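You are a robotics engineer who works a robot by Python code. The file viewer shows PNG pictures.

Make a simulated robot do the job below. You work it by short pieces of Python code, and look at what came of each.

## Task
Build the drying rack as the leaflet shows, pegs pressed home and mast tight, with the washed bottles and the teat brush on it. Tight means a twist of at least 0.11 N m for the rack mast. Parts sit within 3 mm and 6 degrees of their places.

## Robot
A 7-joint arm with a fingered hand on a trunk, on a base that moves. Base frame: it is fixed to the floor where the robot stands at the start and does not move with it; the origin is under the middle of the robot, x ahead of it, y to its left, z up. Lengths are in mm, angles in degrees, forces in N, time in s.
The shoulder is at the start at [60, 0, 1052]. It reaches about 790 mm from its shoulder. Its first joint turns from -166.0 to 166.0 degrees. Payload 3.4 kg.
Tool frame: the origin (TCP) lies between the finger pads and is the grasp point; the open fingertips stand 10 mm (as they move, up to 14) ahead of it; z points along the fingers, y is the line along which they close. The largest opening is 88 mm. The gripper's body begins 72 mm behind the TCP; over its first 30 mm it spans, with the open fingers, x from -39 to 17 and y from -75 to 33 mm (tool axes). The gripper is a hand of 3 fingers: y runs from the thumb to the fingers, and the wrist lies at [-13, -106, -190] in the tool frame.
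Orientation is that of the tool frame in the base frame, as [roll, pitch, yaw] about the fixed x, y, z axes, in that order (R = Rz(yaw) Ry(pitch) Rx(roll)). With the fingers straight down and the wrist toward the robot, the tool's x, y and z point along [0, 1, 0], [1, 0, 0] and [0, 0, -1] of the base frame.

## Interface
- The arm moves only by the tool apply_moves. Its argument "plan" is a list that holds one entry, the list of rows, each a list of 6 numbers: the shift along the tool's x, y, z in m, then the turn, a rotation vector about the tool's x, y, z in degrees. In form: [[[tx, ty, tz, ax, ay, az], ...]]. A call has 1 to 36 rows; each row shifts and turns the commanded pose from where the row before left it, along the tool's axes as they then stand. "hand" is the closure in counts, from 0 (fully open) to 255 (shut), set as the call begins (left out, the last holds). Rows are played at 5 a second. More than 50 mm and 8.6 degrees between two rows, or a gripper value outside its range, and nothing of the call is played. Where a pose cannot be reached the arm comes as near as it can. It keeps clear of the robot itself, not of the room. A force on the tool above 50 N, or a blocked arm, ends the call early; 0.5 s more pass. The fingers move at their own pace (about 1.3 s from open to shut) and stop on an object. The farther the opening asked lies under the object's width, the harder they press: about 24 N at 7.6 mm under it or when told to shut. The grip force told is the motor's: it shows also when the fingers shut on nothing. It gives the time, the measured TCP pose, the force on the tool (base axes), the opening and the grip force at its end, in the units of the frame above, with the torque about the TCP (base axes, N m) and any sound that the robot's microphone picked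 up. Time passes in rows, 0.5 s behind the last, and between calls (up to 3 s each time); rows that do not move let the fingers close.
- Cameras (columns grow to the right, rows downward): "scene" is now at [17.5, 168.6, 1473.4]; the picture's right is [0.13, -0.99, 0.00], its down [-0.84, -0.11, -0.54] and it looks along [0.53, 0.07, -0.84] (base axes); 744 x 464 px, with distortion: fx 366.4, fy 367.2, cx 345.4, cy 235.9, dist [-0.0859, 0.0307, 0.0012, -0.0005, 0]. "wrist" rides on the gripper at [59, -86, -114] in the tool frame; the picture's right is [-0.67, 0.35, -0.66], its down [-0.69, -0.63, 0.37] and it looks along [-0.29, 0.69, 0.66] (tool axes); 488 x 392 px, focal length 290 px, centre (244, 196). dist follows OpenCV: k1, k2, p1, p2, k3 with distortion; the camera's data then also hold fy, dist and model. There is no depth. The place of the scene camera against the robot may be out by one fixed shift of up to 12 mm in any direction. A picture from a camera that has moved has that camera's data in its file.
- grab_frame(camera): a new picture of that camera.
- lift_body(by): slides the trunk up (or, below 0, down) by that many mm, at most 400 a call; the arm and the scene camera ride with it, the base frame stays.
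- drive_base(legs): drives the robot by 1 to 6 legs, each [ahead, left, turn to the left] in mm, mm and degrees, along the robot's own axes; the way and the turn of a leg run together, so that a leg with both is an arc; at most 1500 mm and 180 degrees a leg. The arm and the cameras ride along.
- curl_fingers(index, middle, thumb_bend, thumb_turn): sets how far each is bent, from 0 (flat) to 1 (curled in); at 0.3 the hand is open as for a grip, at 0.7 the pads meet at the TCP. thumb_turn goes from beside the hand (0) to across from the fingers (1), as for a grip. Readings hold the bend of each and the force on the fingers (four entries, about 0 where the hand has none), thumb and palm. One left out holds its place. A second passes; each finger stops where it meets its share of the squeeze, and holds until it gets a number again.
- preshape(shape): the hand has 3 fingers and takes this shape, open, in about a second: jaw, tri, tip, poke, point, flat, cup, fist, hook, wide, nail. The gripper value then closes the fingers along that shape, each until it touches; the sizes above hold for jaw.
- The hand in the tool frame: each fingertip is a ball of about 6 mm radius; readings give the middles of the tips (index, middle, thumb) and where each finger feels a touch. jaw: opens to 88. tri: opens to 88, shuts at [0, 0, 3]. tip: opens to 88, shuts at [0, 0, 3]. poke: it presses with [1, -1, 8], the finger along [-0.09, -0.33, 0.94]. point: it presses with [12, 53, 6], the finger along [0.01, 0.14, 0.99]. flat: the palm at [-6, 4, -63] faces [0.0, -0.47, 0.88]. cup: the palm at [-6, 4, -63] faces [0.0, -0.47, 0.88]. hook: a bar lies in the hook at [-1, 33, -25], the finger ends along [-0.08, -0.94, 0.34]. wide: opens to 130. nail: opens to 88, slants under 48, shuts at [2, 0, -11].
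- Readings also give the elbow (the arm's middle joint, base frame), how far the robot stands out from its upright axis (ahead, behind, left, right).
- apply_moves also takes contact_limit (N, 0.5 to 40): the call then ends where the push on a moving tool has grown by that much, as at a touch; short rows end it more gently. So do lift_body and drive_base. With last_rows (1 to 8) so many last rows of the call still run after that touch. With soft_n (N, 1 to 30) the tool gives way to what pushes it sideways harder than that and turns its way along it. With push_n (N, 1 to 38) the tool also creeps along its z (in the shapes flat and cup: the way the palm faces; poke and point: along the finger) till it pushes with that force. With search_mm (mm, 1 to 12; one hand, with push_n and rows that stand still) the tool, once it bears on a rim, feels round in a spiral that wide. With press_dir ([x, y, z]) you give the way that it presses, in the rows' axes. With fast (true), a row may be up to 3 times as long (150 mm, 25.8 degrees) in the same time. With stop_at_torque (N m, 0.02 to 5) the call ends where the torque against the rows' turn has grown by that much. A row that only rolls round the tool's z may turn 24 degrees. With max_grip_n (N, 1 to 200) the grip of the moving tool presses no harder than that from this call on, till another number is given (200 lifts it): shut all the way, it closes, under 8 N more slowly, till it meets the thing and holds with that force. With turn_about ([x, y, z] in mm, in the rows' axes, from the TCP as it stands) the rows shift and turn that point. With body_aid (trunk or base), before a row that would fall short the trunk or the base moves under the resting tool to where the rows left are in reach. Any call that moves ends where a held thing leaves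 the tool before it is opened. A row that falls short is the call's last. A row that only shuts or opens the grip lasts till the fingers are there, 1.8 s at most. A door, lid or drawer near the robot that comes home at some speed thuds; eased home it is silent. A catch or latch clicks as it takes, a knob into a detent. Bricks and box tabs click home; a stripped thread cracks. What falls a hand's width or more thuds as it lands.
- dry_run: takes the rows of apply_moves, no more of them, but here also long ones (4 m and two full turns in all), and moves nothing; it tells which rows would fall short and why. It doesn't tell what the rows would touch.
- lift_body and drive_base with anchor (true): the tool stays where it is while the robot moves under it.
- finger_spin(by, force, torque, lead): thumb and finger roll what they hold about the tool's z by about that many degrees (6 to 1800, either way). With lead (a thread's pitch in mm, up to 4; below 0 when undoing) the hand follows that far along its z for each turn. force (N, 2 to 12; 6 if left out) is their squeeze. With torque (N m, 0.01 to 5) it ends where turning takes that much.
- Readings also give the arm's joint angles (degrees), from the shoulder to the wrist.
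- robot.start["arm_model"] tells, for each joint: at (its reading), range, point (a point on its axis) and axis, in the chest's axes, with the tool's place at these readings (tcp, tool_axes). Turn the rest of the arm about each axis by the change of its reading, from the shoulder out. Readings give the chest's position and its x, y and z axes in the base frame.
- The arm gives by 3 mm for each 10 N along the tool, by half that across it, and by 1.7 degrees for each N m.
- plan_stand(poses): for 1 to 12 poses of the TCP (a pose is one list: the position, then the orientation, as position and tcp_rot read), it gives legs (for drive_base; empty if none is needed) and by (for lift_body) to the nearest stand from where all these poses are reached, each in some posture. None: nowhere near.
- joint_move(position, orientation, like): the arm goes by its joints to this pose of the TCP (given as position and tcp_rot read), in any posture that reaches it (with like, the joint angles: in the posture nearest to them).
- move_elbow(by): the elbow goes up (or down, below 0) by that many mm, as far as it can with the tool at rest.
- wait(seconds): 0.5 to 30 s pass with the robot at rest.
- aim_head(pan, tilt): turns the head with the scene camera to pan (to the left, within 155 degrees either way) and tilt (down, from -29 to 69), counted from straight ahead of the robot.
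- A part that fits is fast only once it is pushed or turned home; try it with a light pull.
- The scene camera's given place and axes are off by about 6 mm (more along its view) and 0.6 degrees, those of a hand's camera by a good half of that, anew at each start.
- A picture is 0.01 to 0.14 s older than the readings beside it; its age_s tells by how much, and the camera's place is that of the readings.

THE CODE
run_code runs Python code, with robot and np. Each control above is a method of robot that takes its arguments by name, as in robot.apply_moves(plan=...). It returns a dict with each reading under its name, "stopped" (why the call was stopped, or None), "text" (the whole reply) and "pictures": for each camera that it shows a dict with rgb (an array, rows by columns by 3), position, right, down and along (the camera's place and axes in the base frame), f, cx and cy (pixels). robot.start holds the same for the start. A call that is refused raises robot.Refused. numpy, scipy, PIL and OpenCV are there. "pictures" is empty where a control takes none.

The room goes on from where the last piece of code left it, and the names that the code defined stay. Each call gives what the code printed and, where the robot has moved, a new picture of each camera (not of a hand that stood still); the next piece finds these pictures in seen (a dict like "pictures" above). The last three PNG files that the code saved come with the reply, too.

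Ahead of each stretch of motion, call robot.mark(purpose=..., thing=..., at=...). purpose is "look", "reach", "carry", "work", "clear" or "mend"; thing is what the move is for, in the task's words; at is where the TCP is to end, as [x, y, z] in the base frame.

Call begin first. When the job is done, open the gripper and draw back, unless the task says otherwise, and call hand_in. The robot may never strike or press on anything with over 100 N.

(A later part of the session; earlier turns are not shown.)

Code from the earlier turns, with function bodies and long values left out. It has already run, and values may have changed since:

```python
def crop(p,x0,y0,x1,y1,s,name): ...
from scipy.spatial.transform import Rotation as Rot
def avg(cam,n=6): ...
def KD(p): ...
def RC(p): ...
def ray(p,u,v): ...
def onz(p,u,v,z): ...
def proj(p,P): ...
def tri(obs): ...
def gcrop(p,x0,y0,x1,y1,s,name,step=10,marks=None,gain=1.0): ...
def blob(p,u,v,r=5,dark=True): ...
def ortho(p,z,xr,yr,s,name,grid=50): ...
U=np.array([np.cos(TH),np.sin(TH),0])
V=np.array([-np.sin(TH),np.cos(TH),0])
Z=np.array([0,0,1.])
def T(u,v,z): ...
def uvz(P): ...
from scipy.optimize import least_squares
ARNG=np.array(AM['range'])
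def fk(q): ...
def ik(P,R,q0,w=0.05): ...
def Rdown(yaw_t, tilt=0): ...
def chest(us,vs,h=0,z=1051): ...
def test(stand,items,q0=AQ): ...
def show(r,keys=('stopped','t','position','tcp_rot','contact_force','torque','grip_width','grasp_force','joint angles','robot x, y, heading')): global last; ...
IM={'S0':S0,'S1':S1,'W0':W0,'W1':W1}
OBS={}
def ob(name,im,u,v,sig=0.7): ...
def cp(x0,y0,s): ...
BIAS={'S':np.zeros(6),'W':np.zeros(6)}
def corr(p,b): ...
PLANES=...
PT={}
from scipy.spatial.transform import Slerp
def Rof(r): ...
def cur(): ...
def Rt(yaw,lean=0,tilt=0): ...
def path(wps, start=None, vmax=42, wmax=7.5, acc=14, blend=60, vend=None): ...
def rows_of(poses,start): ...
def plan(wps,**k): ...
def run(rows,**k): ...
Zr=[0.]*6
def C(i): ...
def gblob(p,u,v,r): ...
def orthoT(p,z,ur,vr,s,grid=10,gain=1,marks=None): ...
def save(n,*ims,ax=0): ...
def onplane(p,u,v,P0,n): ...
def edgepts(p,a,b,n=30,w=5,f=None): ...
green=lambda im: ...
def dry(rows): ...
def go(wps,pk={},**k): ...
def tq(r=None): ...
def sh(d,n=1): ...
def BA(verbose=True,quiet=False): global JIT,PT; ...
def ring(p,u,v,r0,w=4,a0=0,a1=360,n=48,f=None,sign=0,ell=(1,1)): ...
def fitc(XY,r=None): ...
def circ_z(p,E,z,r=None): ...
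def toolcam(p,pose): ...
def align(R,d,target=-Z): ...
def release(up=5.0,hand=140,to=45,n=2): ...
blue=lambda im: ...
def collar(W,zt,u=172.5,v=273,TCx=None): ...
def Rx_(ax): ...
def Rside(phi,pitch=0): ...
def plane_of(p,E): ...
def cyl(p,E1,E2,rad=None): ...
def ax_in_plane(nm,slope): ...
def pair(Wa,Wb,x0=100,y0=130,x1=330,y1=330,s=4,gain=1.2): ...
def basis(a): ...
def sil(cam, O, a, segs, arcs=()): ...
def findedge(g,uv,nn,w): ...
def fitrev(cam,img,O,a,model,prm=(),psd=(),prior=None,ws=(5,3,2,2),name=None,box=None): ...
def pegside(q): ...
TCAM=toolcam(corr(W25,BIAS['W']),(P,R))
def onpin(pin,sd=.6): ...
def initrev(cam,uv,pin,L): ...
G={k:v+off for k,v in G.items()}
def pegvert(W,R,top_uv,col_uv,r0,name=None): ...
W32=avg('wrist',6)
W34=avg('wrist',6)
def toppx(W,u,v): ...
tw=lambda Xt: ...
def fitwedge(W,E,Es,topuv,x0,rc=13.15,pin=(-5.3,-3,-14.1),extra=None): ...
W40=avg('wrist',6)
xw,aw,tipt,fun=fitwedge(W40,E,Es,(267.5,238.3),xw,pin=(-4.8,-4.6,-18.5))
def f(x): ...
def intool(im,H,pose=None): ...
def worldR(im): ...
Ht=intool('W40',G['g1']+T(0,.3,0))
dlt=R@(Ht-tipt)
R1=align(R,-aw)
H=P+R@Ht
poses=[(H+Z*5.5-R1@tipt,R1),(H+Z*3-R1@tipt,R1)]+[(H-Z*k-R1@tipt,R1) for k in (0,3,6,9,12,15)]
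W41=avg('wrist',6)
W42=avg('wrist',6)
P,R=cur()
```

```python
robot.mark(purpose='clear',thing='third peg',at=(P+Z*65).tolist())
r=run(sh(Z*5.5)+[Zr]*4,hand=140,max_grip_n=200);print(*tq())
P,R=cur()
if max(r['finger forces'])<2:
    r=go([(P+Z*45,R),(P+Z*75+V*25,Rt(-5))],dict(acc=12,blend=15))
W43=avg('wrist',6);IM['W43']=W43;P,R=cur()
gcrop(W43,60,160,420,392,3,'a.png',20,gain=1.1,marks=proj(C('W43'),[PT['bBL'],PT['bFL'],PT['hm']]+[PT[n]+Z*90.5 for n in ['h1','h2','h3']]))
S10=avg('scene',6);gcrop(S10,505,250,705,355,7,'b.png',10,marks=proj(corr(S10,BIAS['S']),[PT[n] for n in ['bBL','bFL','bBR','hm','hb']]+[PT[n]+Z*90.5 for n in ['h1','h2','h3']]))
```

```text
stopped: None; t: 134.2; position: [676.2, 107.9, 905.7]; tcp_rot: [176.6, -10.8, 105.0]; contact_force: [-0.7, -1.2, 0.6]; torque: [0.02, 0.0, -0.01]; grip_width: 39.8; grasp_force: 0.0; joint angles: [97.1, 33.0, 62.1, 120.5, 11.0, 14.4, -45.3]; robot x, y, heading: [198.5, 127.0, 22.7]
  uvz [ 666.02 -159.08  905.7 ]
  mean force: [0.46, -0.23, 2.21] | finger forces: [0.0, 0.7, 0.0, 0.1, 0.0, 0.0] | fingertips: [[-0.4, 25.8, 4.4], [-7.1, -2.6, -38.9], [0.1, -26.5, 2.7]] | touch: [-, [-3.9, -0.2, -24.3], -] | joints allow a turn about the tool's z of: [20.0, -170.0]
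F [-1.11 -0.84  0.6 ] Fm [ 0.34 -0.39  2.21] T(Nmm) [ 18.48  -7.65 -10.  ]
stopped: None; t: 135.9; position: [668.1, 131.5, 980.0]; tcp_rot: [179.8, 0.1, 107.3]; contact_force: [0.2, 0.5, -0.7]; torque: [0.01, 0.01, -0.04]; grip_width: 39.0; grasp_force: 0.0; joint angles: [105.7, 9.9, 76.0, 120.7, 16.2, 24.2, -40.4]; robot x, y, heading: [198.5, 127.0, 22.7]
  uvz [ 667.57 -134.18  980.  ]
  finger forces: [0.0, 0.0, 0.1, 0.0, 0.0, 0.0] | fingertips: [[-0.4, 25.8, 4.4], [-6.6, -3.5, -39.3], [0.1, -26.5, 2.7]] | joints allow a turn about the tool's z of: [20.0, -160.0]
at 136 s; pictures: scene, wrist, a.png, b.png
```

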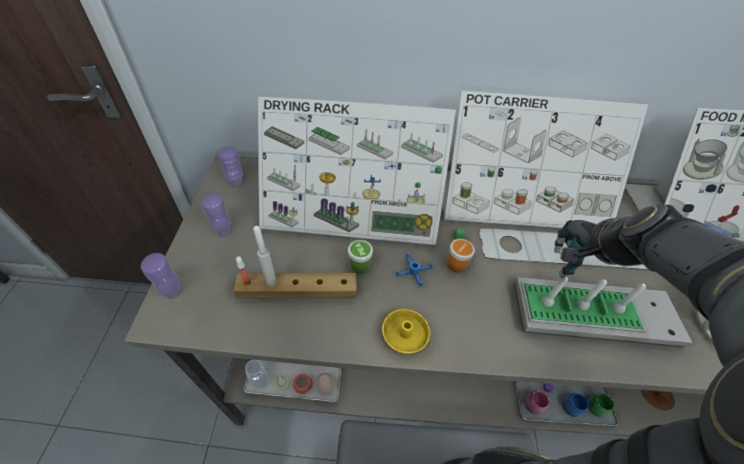

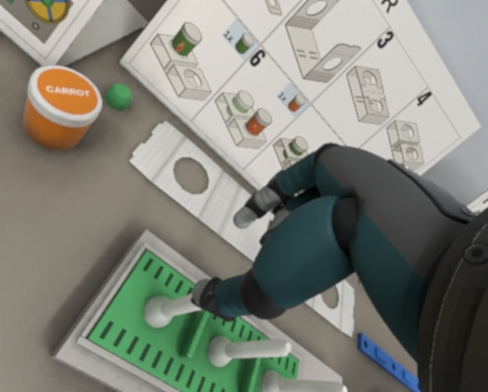

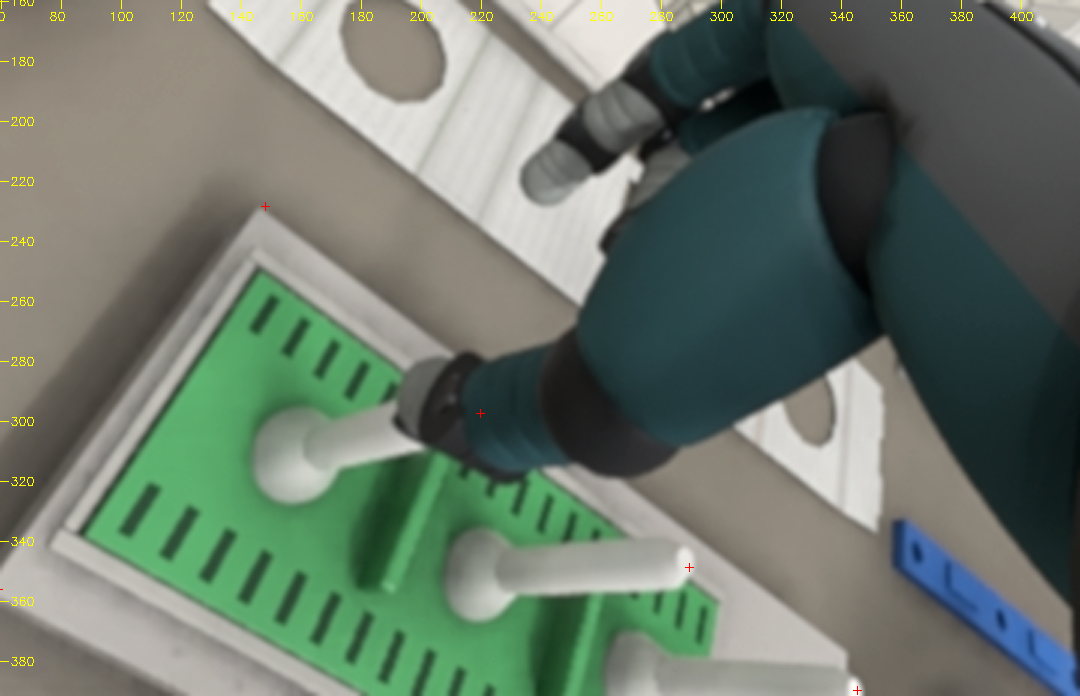

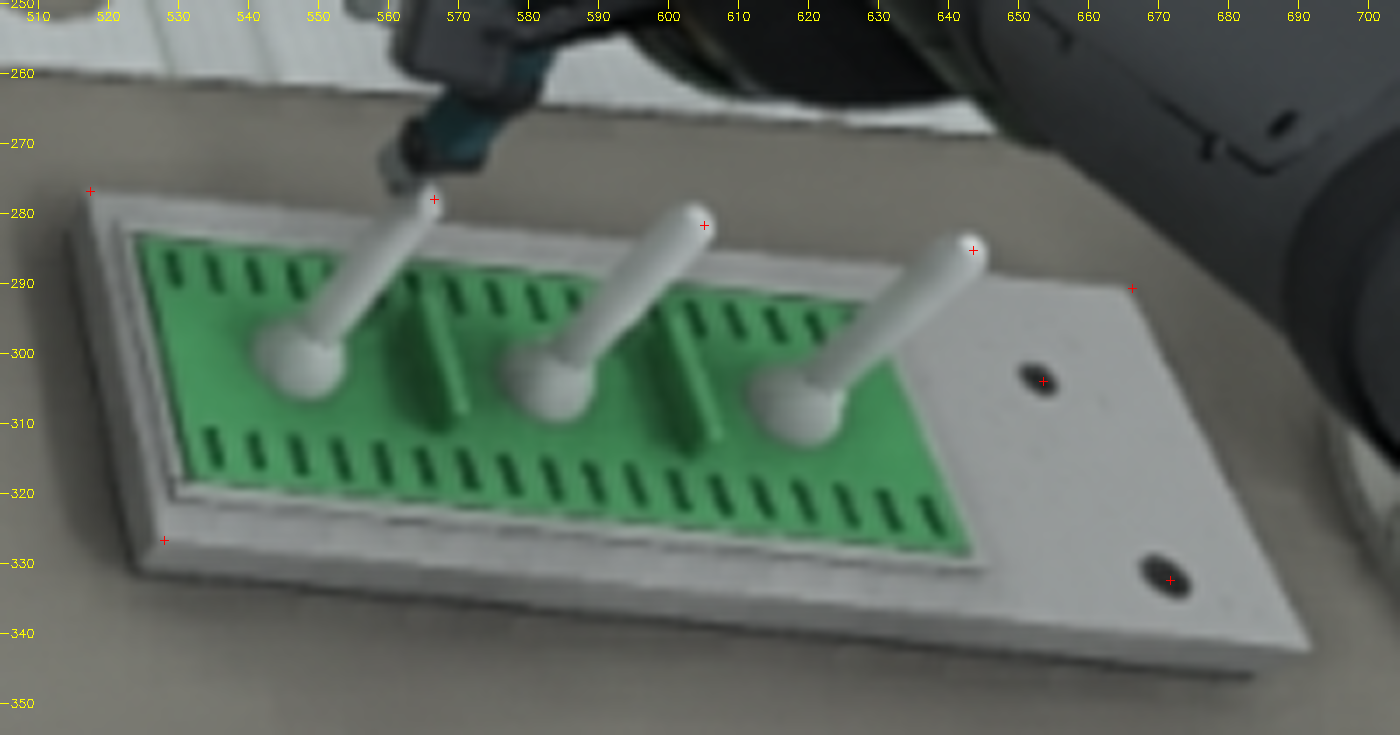

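```python
gcrop(W34,50,40,170,180,7,'a.png',10,gain=1.1)
gcrop(W32,40,95,160,205,8,'b.png',10,gain=1.1)
def chestnow(r=None):
    r=r or last;return np.array(r['chest position'],float),np.array(r['chest axes'],float).T
def natural(P,R,q3=0,seed=None):
    c,Cx=chestnow();Pl=Cx.T@(P-c);Rl=Cx.T@R;w=Pl+Rl@[-13,-106,-190];az=-np.degrees(np.arctan2(w[1],w[0]-60))
    def f(q):
        p,r,_=fk(q);return np.r_[p-Pl,Rot.from_matrix(r@Rl.T).as_rotvec()*300,(q[2]-q3)*.2]
    best=None
    for s0 in ([seed] if seed is not None else [[az,25,q3,100,0,25,0],[az,25,q3,100,40,25,-60],[az,25,q3,100,-40,25,40]]):
        s=least_squares(f,np.clip(s0,ARNG[:,0]+1,ARNG[:,1]-1),bounds=(ARNG[:,0],ARNG[:,1]))
        sc=s.cost+1e-4*(s.x[4]**2+s.x[6]**2)
        if best is None or sc<best[0]: best=(sc,s.x,np.linalg.norm(s.fun[:6]))
    return best[1],best[2]
def jpath(q0,q1,n=12):
    c,Cx=chestnow()
    for t in np.linspace(0,1,n):
        p,r,pts=fk(np.array(q0)*(1-t)+np.array(q1)*t);print(uvz(Cx@p+c).round(),'z',uvz(Cx@r[:,2]),'elbow',uvz(Cx@pts[3]+c).round())
RB=Rt(5,lean=-12);print('tool z',uvz(RB[:,2]))
qb,e=natural(T(656,452,1065),RB);print(qb,e);jpath(last['joint angles'],qb)
```

```text
tool z [ 0.02 -0.21 -0.98]
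[-58.86  38.58  -0.    54.58 -37.29  74.81  56.2 ] 2.8275229126645784e-12
[ 669. -135.  980.] z [ 0. -0. -1.] elbow [ 308.  -20. 1309.]
[702. -90. 997.] z [-0.01  0.07 -1.  ] elbow [ 321.  -29. 1306.]
[ 727.  -42. 1008.] z [-0.05  0.12 -0.99] elbow [ 340.  -33. 1301.]
[ 746.    7. 1015.] z [-0.11  0.14 -0.98] elbow [ 363.  -32. 1296.]
[ 758.   57. 1017.] z [-0.17  0.14 -0.97] elbow [ 387.  -22. 1290.]
[ 766.  109. 1017.] z [-0.23  0.12 -0.97] elbow [ 409.   -5. 1284.]
[ 767.  162. 1017.] z [-0.28  0.07 -0.96] elbow [ 428.   21. 1277.]
[ 762.  217. 1017.] z [-0.29  0.   -0.96] elbow [ 440.   54. 1269.]
[ 751.  274. 1020.] z [-0.27 -0.07 -0.96] elbow [ 443.   91. 1261.]
[ 731.  332. 1028.] z [-0.22 -0.14 -0.97] elbow [ 435.  130. 1253.]
[ 700.  392. 1043.] z [-0.12 -0.19 -0.97] elbow [ 417.  168. 1245.]
[ 656.  452. 1065.] z [ 0.02 -0.21 -0.98] elbow [ 387.  202. 1236.]
at 136 s; pictures: a.png, b.png
```

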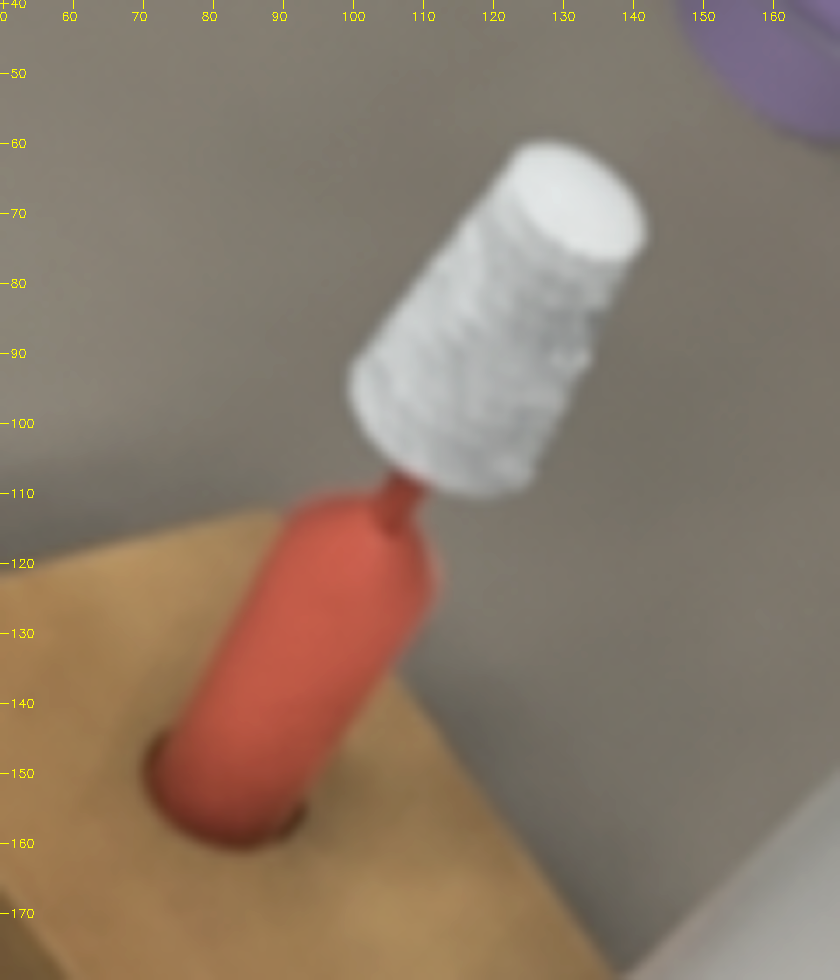

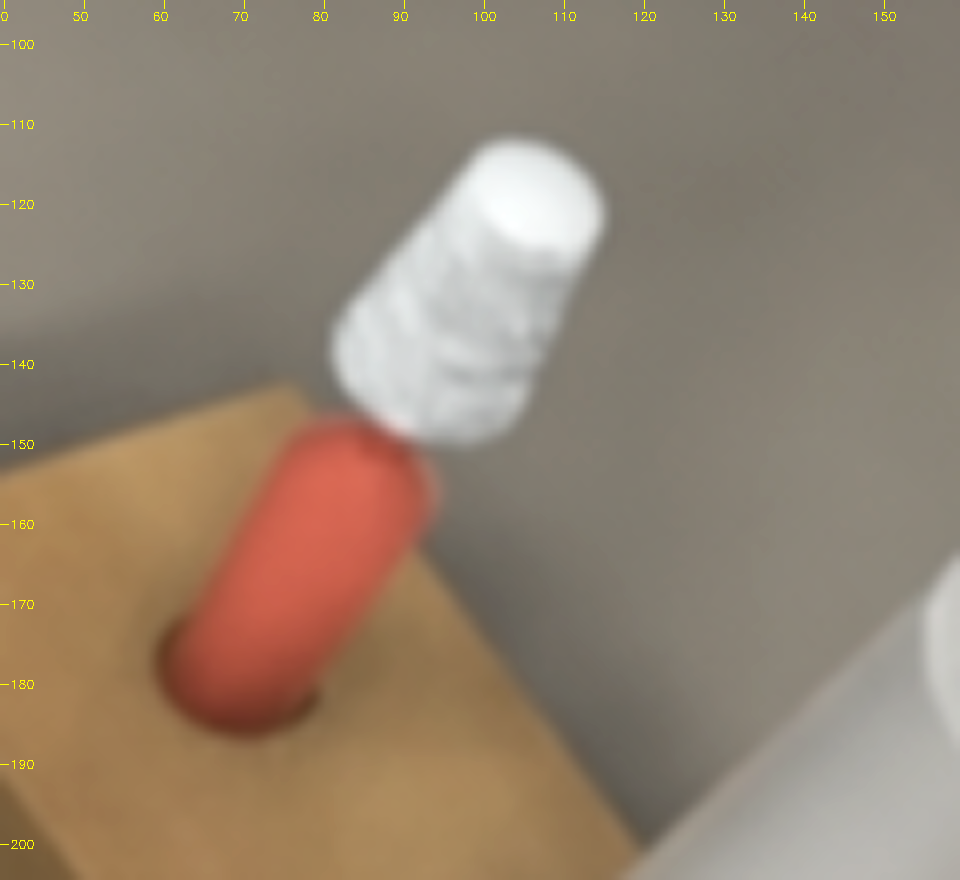

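```python
def rpy(R): return [float(x) for x in Rot.from_matrix(R).as_euler('xyz',degrees=True)]
c=cp(50,40,7);c2=cp(40,95,8)
p34=corr(W34,BIAS['W']);p32=corr(W32,BIAS['W'])
BT=(onz(p34,*c(578,200),928.1)+onz(p32,*c2(537,193),928.1))/2;print('brush top',uvz(onz(p34,*c(578,200),928.1)),uvz(onz(p32,*c2(537,193),928.1)),'hole',uvz(onz(p32,*c2(238,678),846)))
robot.mark(purpose='reach',thing='teat brush',at=(BT-Z*13).tolist())
PB=BT+Z*152+V*8;qb,e=natural(PB,RB);print(qb,e)
r=robot.joint_move(position=PB.tolist(),orientation=rpy(RB),like=qb.tolist());show(r)
r=go([(BT+Z*60+V*4,RB),(BT+Z*22,RB)],dict(acc=10,blend=20),hand=150)
W44=avg('wrist',6);IM['W44']=W44;P,R=cur()
gcrop(W44,80,130,360,392,4,'a.png',10,gain=1.1,marks=proj(C('W44'),[BT]))
```

```text
brush top [656.34 449.17 928.1 ] [658.29 448.84 928.1 ] hole [657.8  447.92 846.  ]
[-59.03  40.84  -0.    48.14 -36.72  78.25  53.74] 6.35220717121085e-13
stopped: None; t: 141.2; position: [432.8, 673.2, 1080.2]; tcp_rot: [179.9, 12.1, 117.4]; contact_force: [0.3, 0.4, 0.1]; torque: [0.0, -0.01, 0.01]; grip_width: 39.0; grasp_force: 0.1; joint angles: [-58.0, 40.1, 1.7, 49.4, -37.9, 77.9, 54.4]; robot x, y, heading: [198.5, 127.0, 22.7]
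  uvz [ 657.48  456.33 1080.2 ]
stopped: None; t: 143.0; position: [436.5, 667.1, 948.7]; tcp_rot: [179.9, 12.1, 117.4]; contact_force: [-0.9, 0.1, -0.3]; torque: [-0.02, -0.02, -0.03]; grip_width: 34.0; grasp_force: 0.1; joint angles: [-59.1, 41.5, -1.2, 71.3, -41.8, 59.0, 69.3]; robot x, y, heading: [198.5, 127.0, 22.7]
  uvz [658.56 449.28 948.7 ]
  finger forces: [0.0, 0.0, 0.1, 0.0, 0.0, 0.1] | fingertips: [[0.4, 24.3, 4.4], [-6.7, -2.9, -39.2], [0.3, -24.7, 3.6]] | joints allow a turn about the tool's z of: [40.0, -110.0]
at 143 s; pictures: scene, wrist, a.png
```

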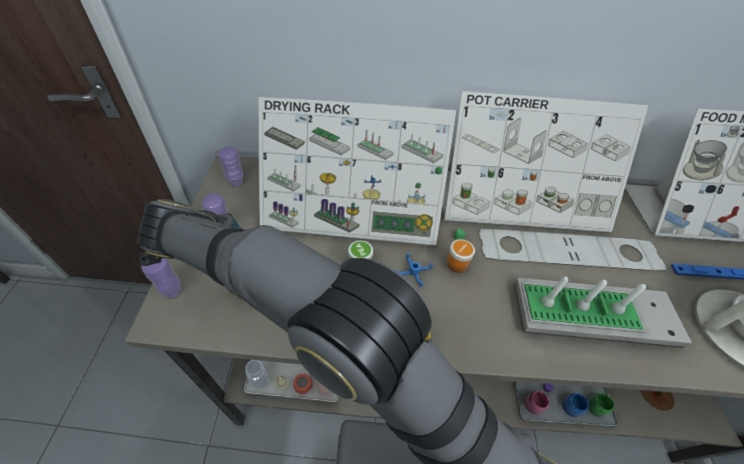

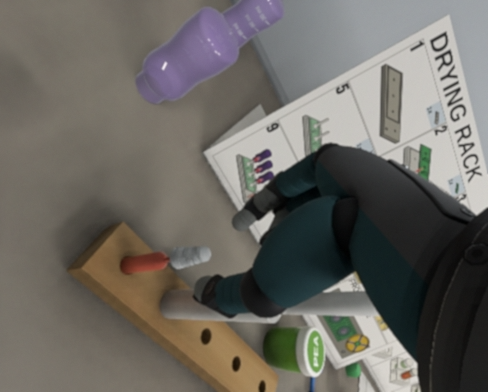

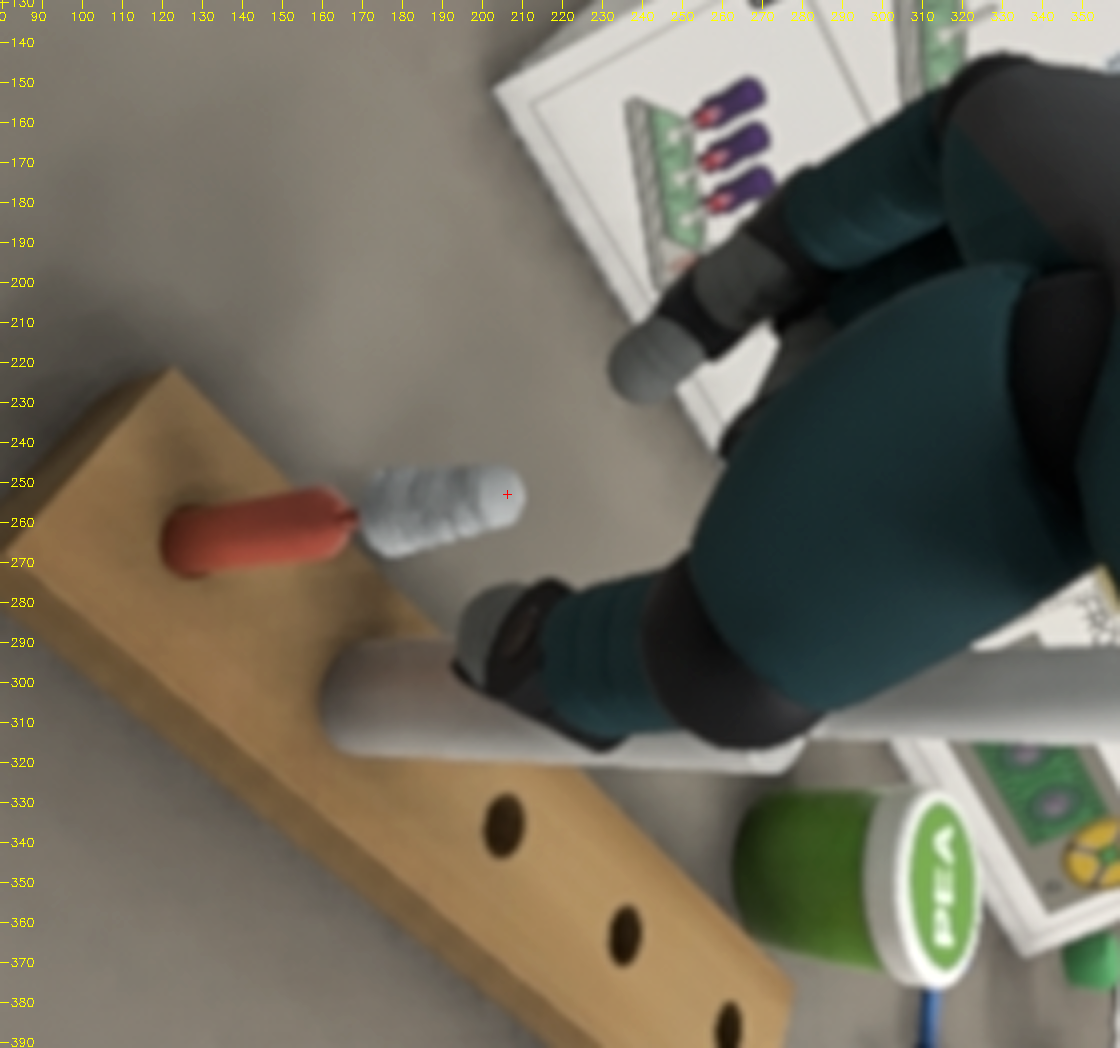

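```python
c=cp(80,130,4);c34=cp(50,40,7);c32=cp(40,95,8)
ob('bt','W44',*c(503,498),.3);ob('bt','W34',*c34(578,200),.3);ob('bt','W32',*c32(537,193),.3)
ob('q1','W44',*blob(W44,*c(504,825),r=10),.3);ob('q2','W44',*blob(W44,*c(625,935),r=9),.3);ob('q3','W44',*blob(W44,*c(728,1028),r=8),.5)
ob('q2','W32',*blob(W32,185.6,332,r=11),.3);ob('q3','W32',*blob(W32,221,379,r=11),.3)
ob('q2','W34',*blob(W34,214,329,r=11),.3)
ob('k2BL','W44',*c(173,366),.6);ob('k2BL','W32',*c32(288,382),.6);ob('k2BL','W34',*c34(268,506),.7)
ob('k2BR','W44',*c(797,990),.8);ob('k2BR','W32',753/3-.5,1135/3-.5,.8)
ob('pea','W44',*c(943,886),.7);ob('pea','W32',907/3-.5,1057/3-.5,.7)
PLANES.append(['q1','q2','q3','k2BL','k2BR','kFR'])
BA(['bt','q2','q3','k2BL','hb','hm'])
bt=intool('W44',PT['bt']);print('top in tool',bt,proj(TCAM,bt))
def brushm(q): return [(-19,q[1],-4,q[0],8),(-70,q[2],-42,q[2],10)],[]
for im in ['W44','W34','W32']:
    o,aa,q,e=fitrev(C(im),IM[im],PT['bt'],Z.copy(),brushm,prm=np.array([5,6.8,5.5]),psd=[1,1,1],prior=lambda o,a:np.r_[(o-PT['bt'])/.3,a[:2]/.03],ws=(3,2,2),name={'W44':'a.png','W34':'b.png','W32':'c.png'}[im]);print(im,uvz(o),uvz(aa),q,e)
```

```text
Traceback (most recent call last):
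  File "code83", line 4, in <module>
    ob('q1','W44',*blob(W44,*c(504,825),r=10),.3);ob('q2','W44',*blob(W44,*c(625,935),r=9),.3);ob('q3','W44',*blob(W44,*c(728,1028),r=8),.5)
                                                                                                              ~~~~^^^^^^^^^^^^^^^^^^^^^^
  File "code3", line 11, in blob
    u,v=(w*xx).sum()/w.sum(),(w*yy).sum()/w.sum()
         ~^~~
ValueError: operands could not be broadcast together with shapes (14,17) (17,17)
at 143 s; pictures: none, as the robot has not moved
```

```python
ob('q2','W32',*blob(W32,185.6,332,r=11),.3);ob('q3','W32',221,379,.5);ob('q3','W44',*c(728,1028),.8)
ob('q2','W34',*blob(W34,214,329,r=11),.3)
ob('k2BL','W44',*c(173,366),.6);ob('k2BL','W32',*c32(288,382),.6);ob('k2BL','W34',*c34(268,506),.7)
ob('k2BR','W44',*c(797,990),.8);ob('k2BR','W32',753/3-.5,1135/3-.5,.8)
ob('pea','W44',*c(943,886),.7);ob('pea','W32',907/3-.5,1057/3-.5,.7)
PLANES.append(['q1','q2','q3','k2BL','k2BR','kFR'])
BA(['bt','q2','q3','k2BL','hb','hm'])
bt=intool('W44',PT['bt']);print('top in tool',bt,proj(TCAM,bt))
def brushm(q): return [(-19,q[1],-4,q[0],8),(-70,q[2],-42,q[2],10)],[]
for im in ['W44','W34','W32']:
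    o,aa,q,e=fitrev(C(im),IM[im],PT['bt'],Z.copy(),brushm,prm=np.array([5,6.8,5.5]),psd=[1,1,1],prior=lambda o,a:np.r_[(o-PT['bt'])/.3,a[:2]/.03],ws=(3,2,2),name={'W44':'a.png','W34':'b.png','W32':'c.png'}[im]);print(im,uvz(o),uvz(aa),q,e)
```

```text
bias W [1.65, 0.4, -5.16, 0.06, 0.07, 0.24] sd [0.96, 0.83, 0.94, 0.1, 0.1, 0.08] last jit W44 [0.58, -0.12, -0.0, -0.03, 0.02, 0.01]
bt       [657.1  449.16 928.69] [0.67 0.7  1.21]
q2       [672.1  299.49 845.91] [0.85 0.73 1.26]
q3       [677.25 249.79 845.91] [1.04 0.92 1.27]
k2BL     [676.6  476.19 845.9 ] [0.75 0.8  1.25]
hb       [ 615.01 -401.31  844.93] [0.83 0.79 1.43]
hm       [ 677.42 -393.19  844.94] [0.87 0.81 1.43]
top in tool [ 2.08 -0.73 21.18] [[205.38 253.88]]
W44 [657.14 449.22 928.68] [-0.01 -0.    1.  ] [4.56 6.1  5.78] 0.14834098712748128
W34 [657.08 449.18 928.68] [0.   0.01 1.  ] [4.69 6.3  5.85] 0.11540963793434639
W32 [657.19 449.04 928.69] [-0.01 -0.    1.  ] [4.76 6.3  5.85] 0.09967973580788372
at 143 s; pictures: a.png, b.png, c.png
```

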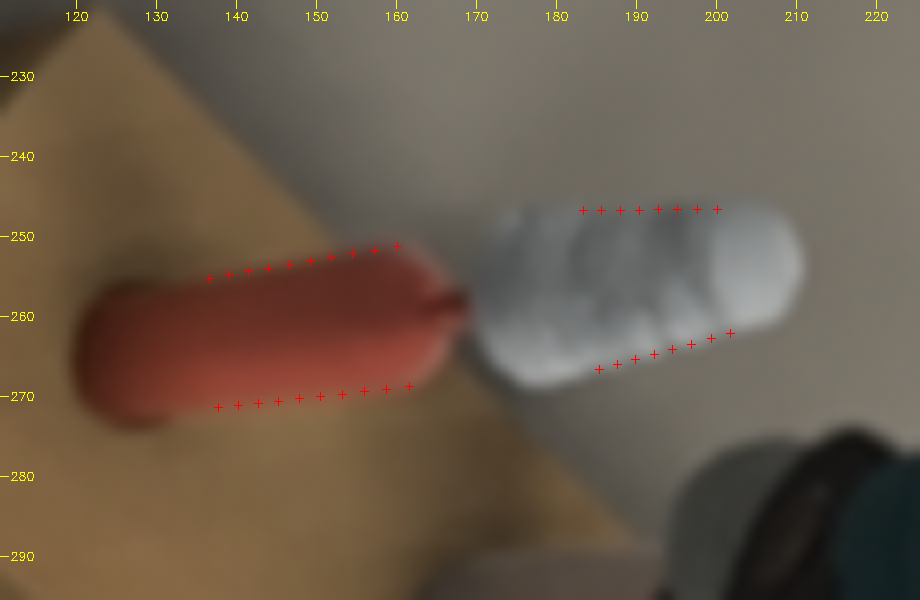

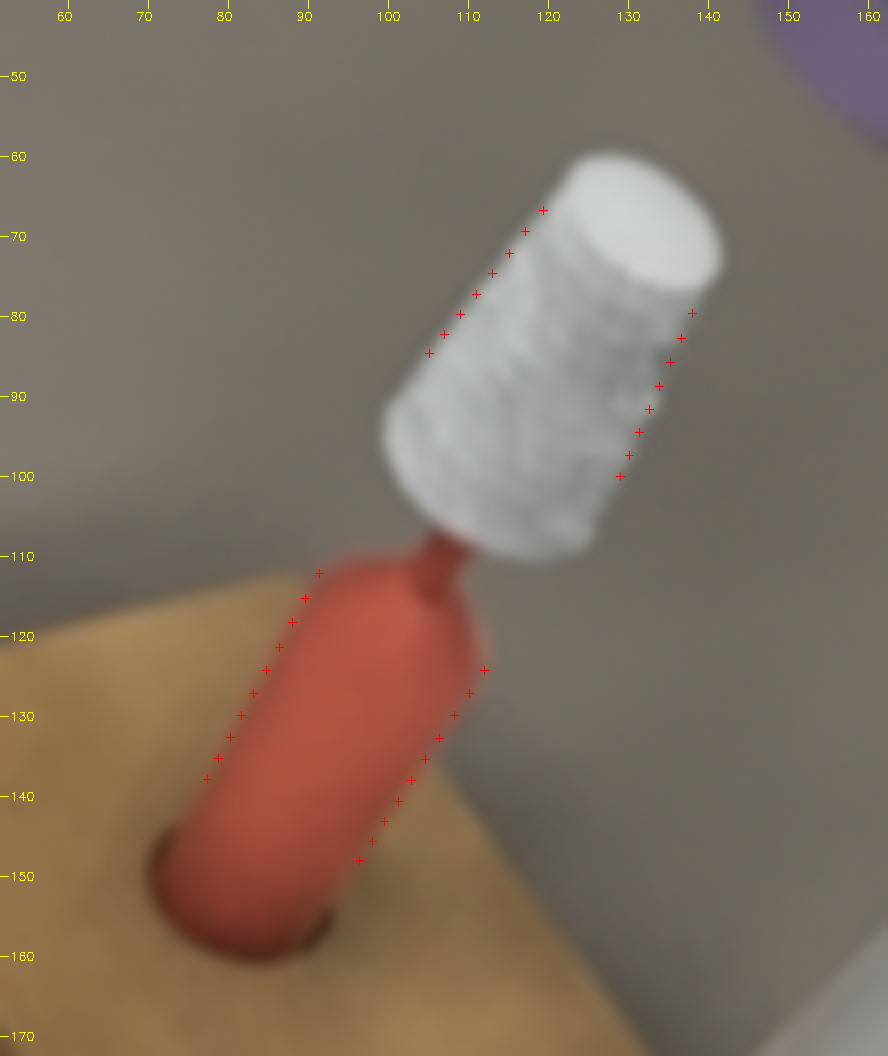

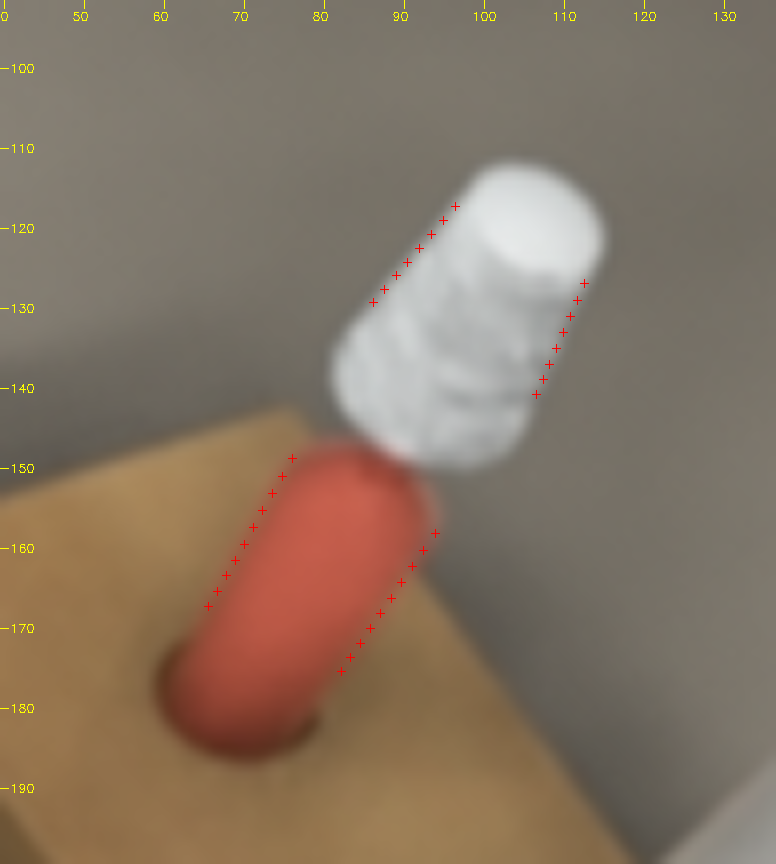

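```python
PIN=np.array([-1.8,-.7,2.7])
Rw=worldR('W44');gp=intool('W44',PT['bt']-Z*18)
r=go([(P+R@(gp-PIN),R)],dict(acc=7))
W45=avg('wrist',6);IM['W45']=W45;P,R=cur()
def regjit(im,pts,sp=1.2,sr=.12):
    def f(x):
        q=corr(IM[im],BIAS['W']+x);return np.r_[np.concatenate([(proj(q,X)[0]-uv)/sg for X,uv,sg in pts]),x[:3]/sp,x[3:]/sr]
    s=least_squares(f,np.zeros(6),loss='soft_l1');JIT[im]=s.x;print('jit',s.x,'res',np.round(s.fun[:-6],1))
def autohole(im,X,r):
    uv=proj(corr(IM[im],BIAS['W']),X)[0];return (X,np.array(blob(IM[im],*uv,r=r)),.3)
gcrop(W45,110,180,330,392,5,'a.png',10,gain=1.3,marks=proj(C('W45'),[PT[n] for n in ['bt','q2','q3','k2BL']]))
```

```text
stopped: None; t: 144.4; position: [435.1, 666.8, 914.2]; tcp_rot: [179.9, 12.1, 117.4]; contact_force: [-0.4, -0.9, -0.3]; torque: [-0.02, 0.02, -0.01]; grip_width: 34.0; grasp_force: 0.1; joint angles: [-59.9, 44.6, -2.2, 73.2, -43.2, 55.2, 73.1]; robot x, y, heading: [198.5, 127.0, 22.7]
  uvz [657.15 449.54 914.2 ]
  finger forces: [0.0, 0.0, 0.0, 0.0, 0.0, 0.1] | fingertips: [[0.4, 24.3, 4.4], [-6.7, -2.9, -39.2], [0.3, -24.7, 3.6]] | joints allow a turn about the tool's z of: [40.0, -110.0]
at 144 s; pictures: scene, wrist, a.png
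```

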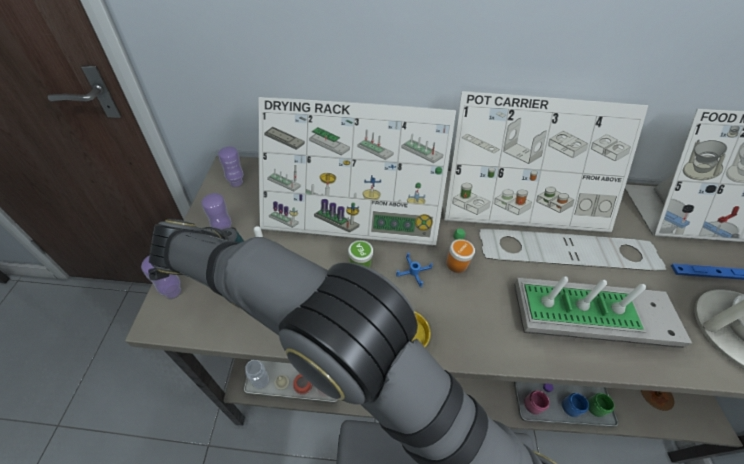

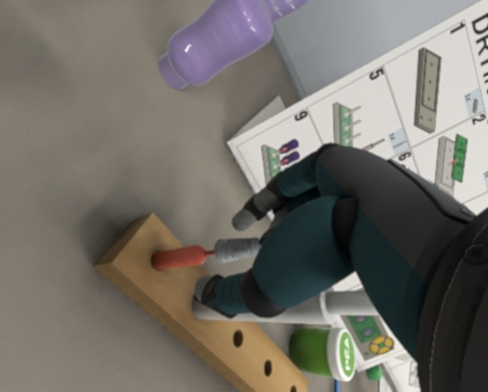

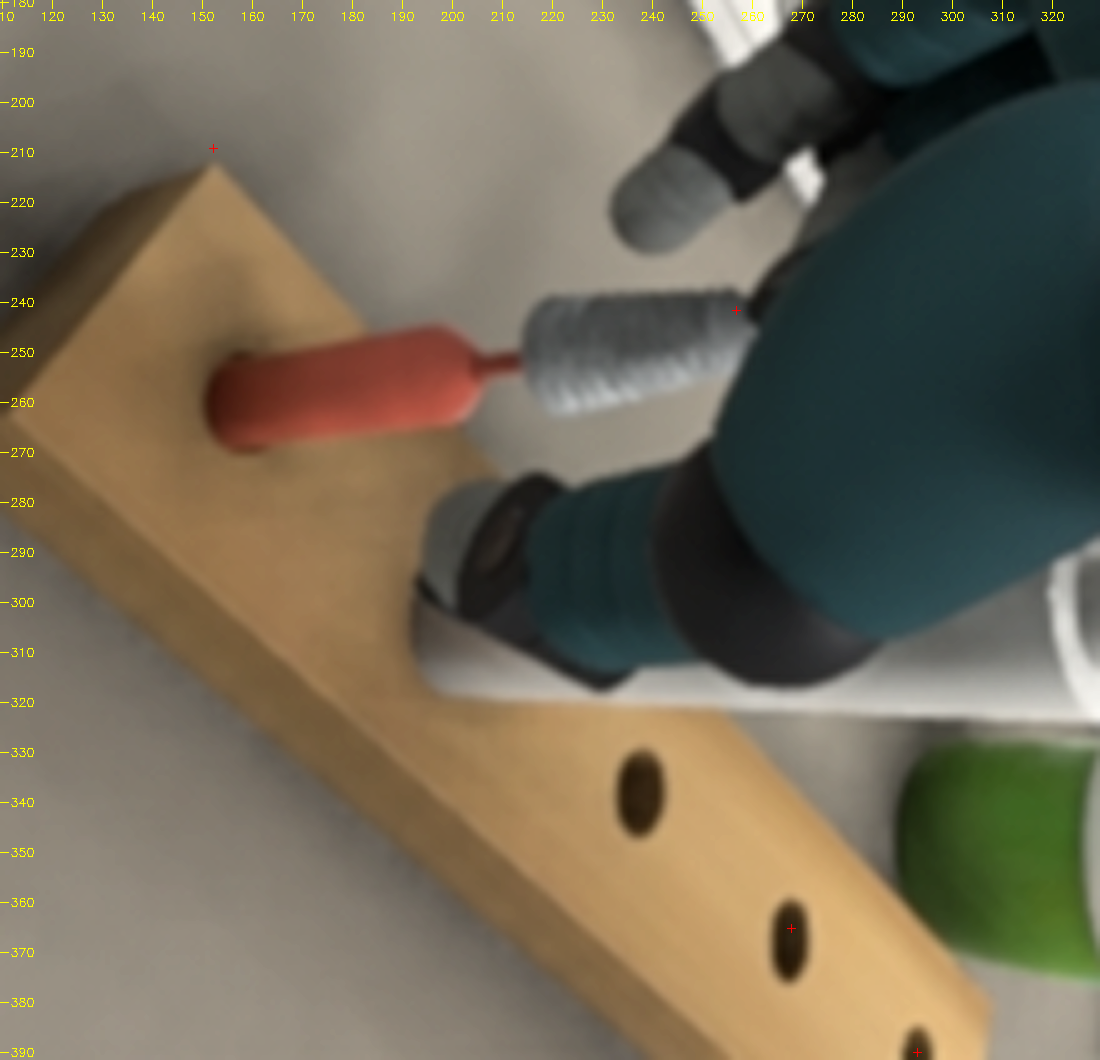

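```python
c=cp(110,180,5);c44=cp(80,130,4);p44=C('W44')
Q1=onz(p44,*OBS['q1']['W44'][:2],845.9);BH=onz(p44,*c44(191,541),845.9)
regjit('W45',[(Q1,np.array(blob(W45,*c(640,793),r=11)),.3),(PT['q2'],np.array(blob(W45,*c(790,940),r=10)),.3),(PT['k2BL'],np.array(c(213,160)),.6),(PT['pea'],np.array([346.5,351.5]),1.)])
gp=intool('W45',PT['bt']-Z*18);print('pinch spot',gp)
BQ=np.array([4.65,6.25,5.8])
up=worldR('W45').T@Z;t0=intool('W45',PT['bt'])
o,aa,q,e=fitrev(TCAM,W45,t0,up,lambda q:([(-21,BQ[1]+.2,-5,BQ[0]+.1,8),(-70,BQ[2],-42,BQ[2],10)],[]),prior=lambda o,a:np.r_[(o-t0)/.7,np.cross(a,up)/.01],ws=(3,2,2),name='a.png');print(o,aa,up,e,'pinch spot',o-18*aa)
```

```text
jit [-0.02 -1.58  0.47  0.07  0.03 -0.05] res [-0.3 -0.2  0.4 -0.5 -0.4  0.5  0.6  1.9]
pinch spot [-1.82  0.08  2.88]
[ -5.45  -0.19 -14.42] [-0.21 -0.   -0.98] [-0.2  -0.   -0.98] 0.1447079948457381 pinch spot [-1.74 -0.16  3.2 ]
at 144 s; pictures: a.png
```

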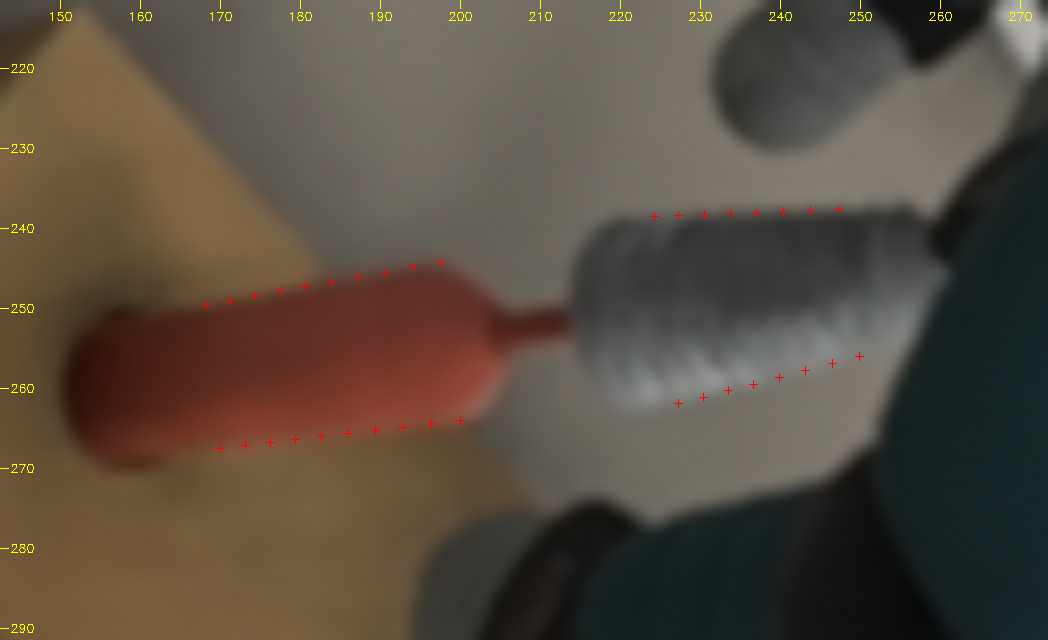

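```python
r=run([Zr],hand=255,max_grip_n=5)
if r['grasp_force']<4: r=run([Zr]*2)
W46=avg('wrist',4);PG,RG=cur()
robot.mark(purpose='carry',thing='teat brush',at=(PT['hb']+Z*70).tolist())
r=run(sh(Z*12,3)+[Zr]*3)
W47=avg('wrist',4);pair(W46,W47,140,200,290,310,s=6,gain=1.4)
```

```text
stopped: None; t: 146.3; position: [434.8, 667.6, 912.6]; tcp_rot: [179.9, 12.0, 117.4]; contact_force: [0.2, -1.0, 0.0]; torque: [0.01, -0.05, 0.02]; grip_width: 6.6; grasp_force: 4.7; joint angles: [-59.9, 44.7, -2.2, 73.0, -43.2, 55.2, 73.1]; robot x, y, heading: [198.5, 127.0, 22.7]
  uvz [657.18 450.39 912.6 ]
  mean force: [-0.04, 0.09, -0.02] | finger forces: [5.7, 0.0, 0.0, 0.0, 5.5, 0.1] | fingertips: [[1.1, 6.7, 4.4], [-7.2, -3.2, -44.2], [-0.5, -13.5, 2.1]] | touch: [[0.0, 2.5, 3.8], -, [-1.0, -9.8, 3.0]] | joints allow a turn about the tool's z of: [40.0, -110.0]
stopped: None; t: 147.6; position: [434.0, 666.3, 923.8]; tcp_rot: [179.8, 12.0, 117.4]; contact_force: [0.2, 0.4, 0.9]; torque: [-0.04, -0.03, -0.03]; grip_width: 4.4; grasp_force: 5.1; joint angles: [-59.7, 43.6, -1.9, 72.7, -42.7, 56.4, 71.9]; robot x, y, heading: [198.5, 127.0, 22.7]
  uvz [655.95 449.5  923.8 ]
  mean force: [0.38, -0.09, -0.26] | finger forces: [5.4, 0.0, 0.0, 0.0, 5.0, 0.0] | fingertips: [[1.1, 6.7, 4.4], [-7.6, -1.6, -48.8], [-0.5, -13.5, 2.1]] | touch: [[-0.5, 3.8, 5.3], -, [-1.1, -9.2, 2.9]] | joints allow a turn about the tool's z of: [40.0, -110.0]
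at 148 s; pictures: scene, wrist, a.png
```

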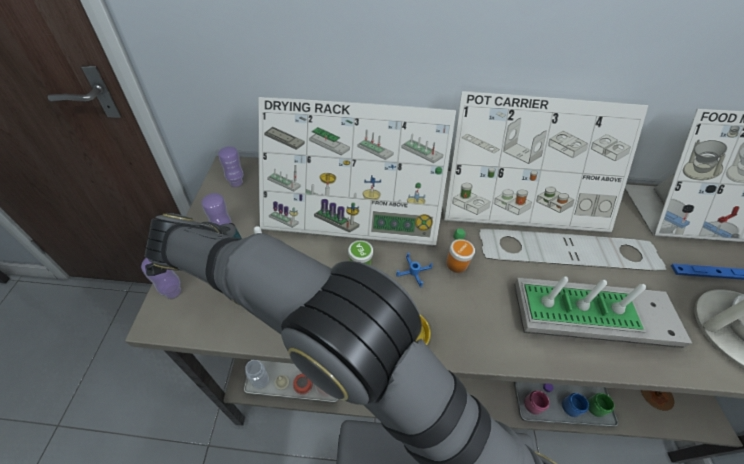

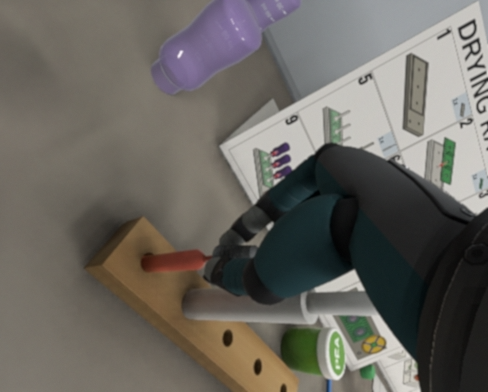

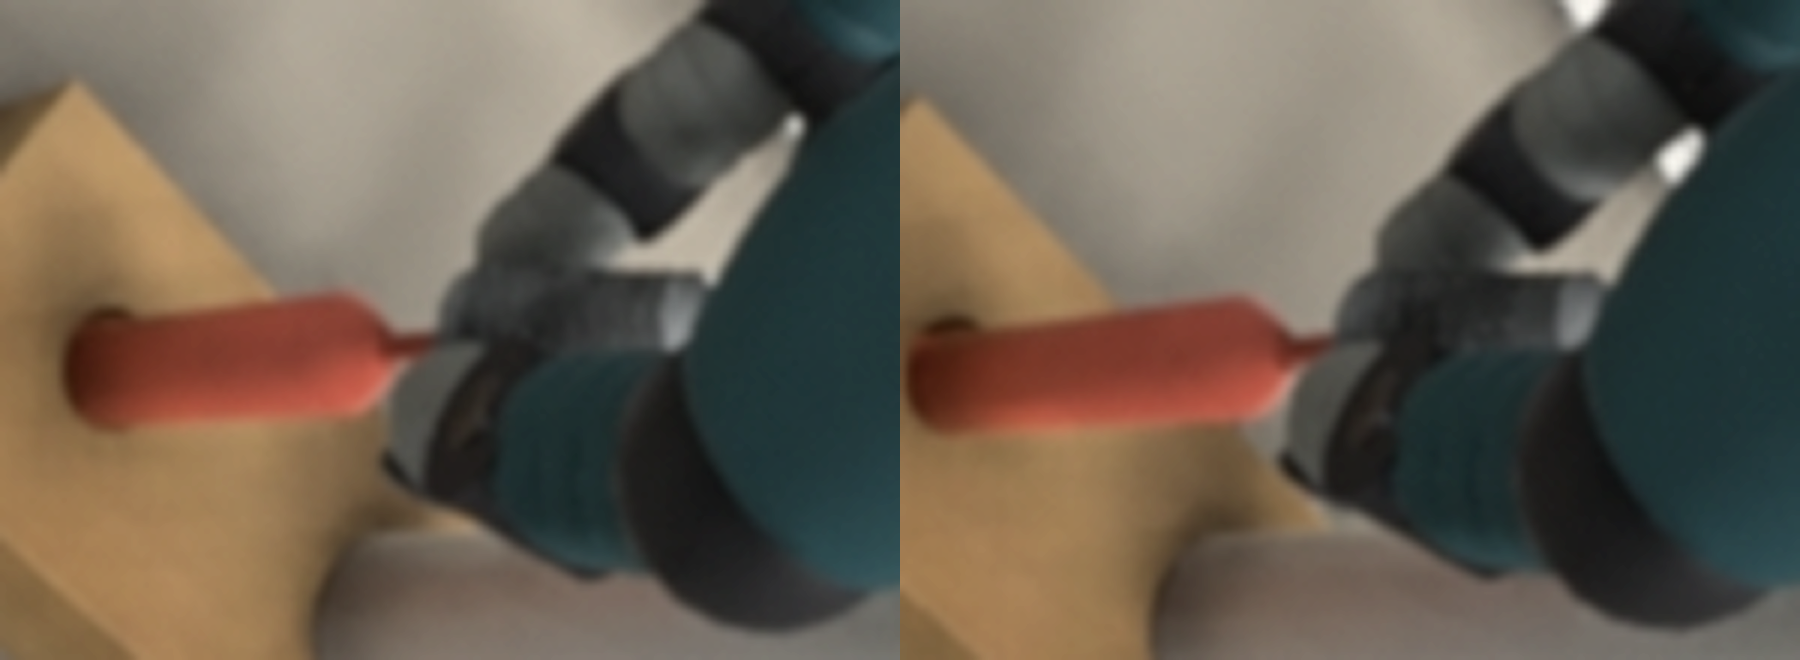

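```python
s0=C('S0');w0=C('W0')
print('post top',[uvz(x) if i==0 else x for i,x in enumerate(tri([(s0,555,101.5),(w0,297,110),(C('W16'),403,347)]))])
print('post foot',uvz(onz(s0,534.5,141,826)))
for z in (960,980,1000): print('hopper rim',z,uvz(onz(s0,552.3,90,z)),uvz(onz(s0,617.5,109,z)),uvz(onz(s0,590,121.5,z)))
print('hopper',tri([(s0,552.3,92),(w0,301,104)]))
P,R=cur();HB=PT['hb'];RB2=Rt(-30,lean=-12)
ps,st=path([(P+Z*70,R),(T(705,425,1040),R),(T(765,150,1040),Rt(5,lean=-12)),(T(720,-230,1040),Rt(-20,lean=-12)),(HB+Z*165+U*8,RB2),(HB+Z*108,RB2)],acc=9,blend=[25,40,100,80,30])
rowsB=rows_of(ps,st);print(len(rowsB),dry(rowsB))
for p_,r_ in ps[:10]: print(uvz(p_).round(),end=' ')
```

```text
post top [array([ 641.45, -499.67,  952.45]), [1.5, 1.3, 0.3]]
post foot [ 645.05 -509.39  826.  ]
hopper rim 960 [ 673.49 -511.43  960.  ] [ 577.47 -624.16  960.  ] [ 555.01 -531.01  960.  ]
hopper rim 980 [ 650.61 -485.53  980.  ] [ 558.35 -593.84  980.  ] [ 536.76 -504.34  980.  ]
hopper rim 1000 [ 627.72 -459.63 1000.  ] [ 539.22 -563.53 1000.  ] [ 518.52 -477.67 1000.  ]
hopper (array([ 827.13, -220.75,  947.23]), [1.8, 1.8])
29 True
[656. 449. 931.] [656. 449. 947.] [656. 449. 972.] [ 667.  444. 1003.] [ 694.  428. 1029.] [ 712.  393. 1040.] [ 721.  352. 1040.] [ 730.  311. 1040.] [ 739.  270. 1040.] [ 747.  229. 1040.]
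at 148 s; pictures: scene, wrist
```

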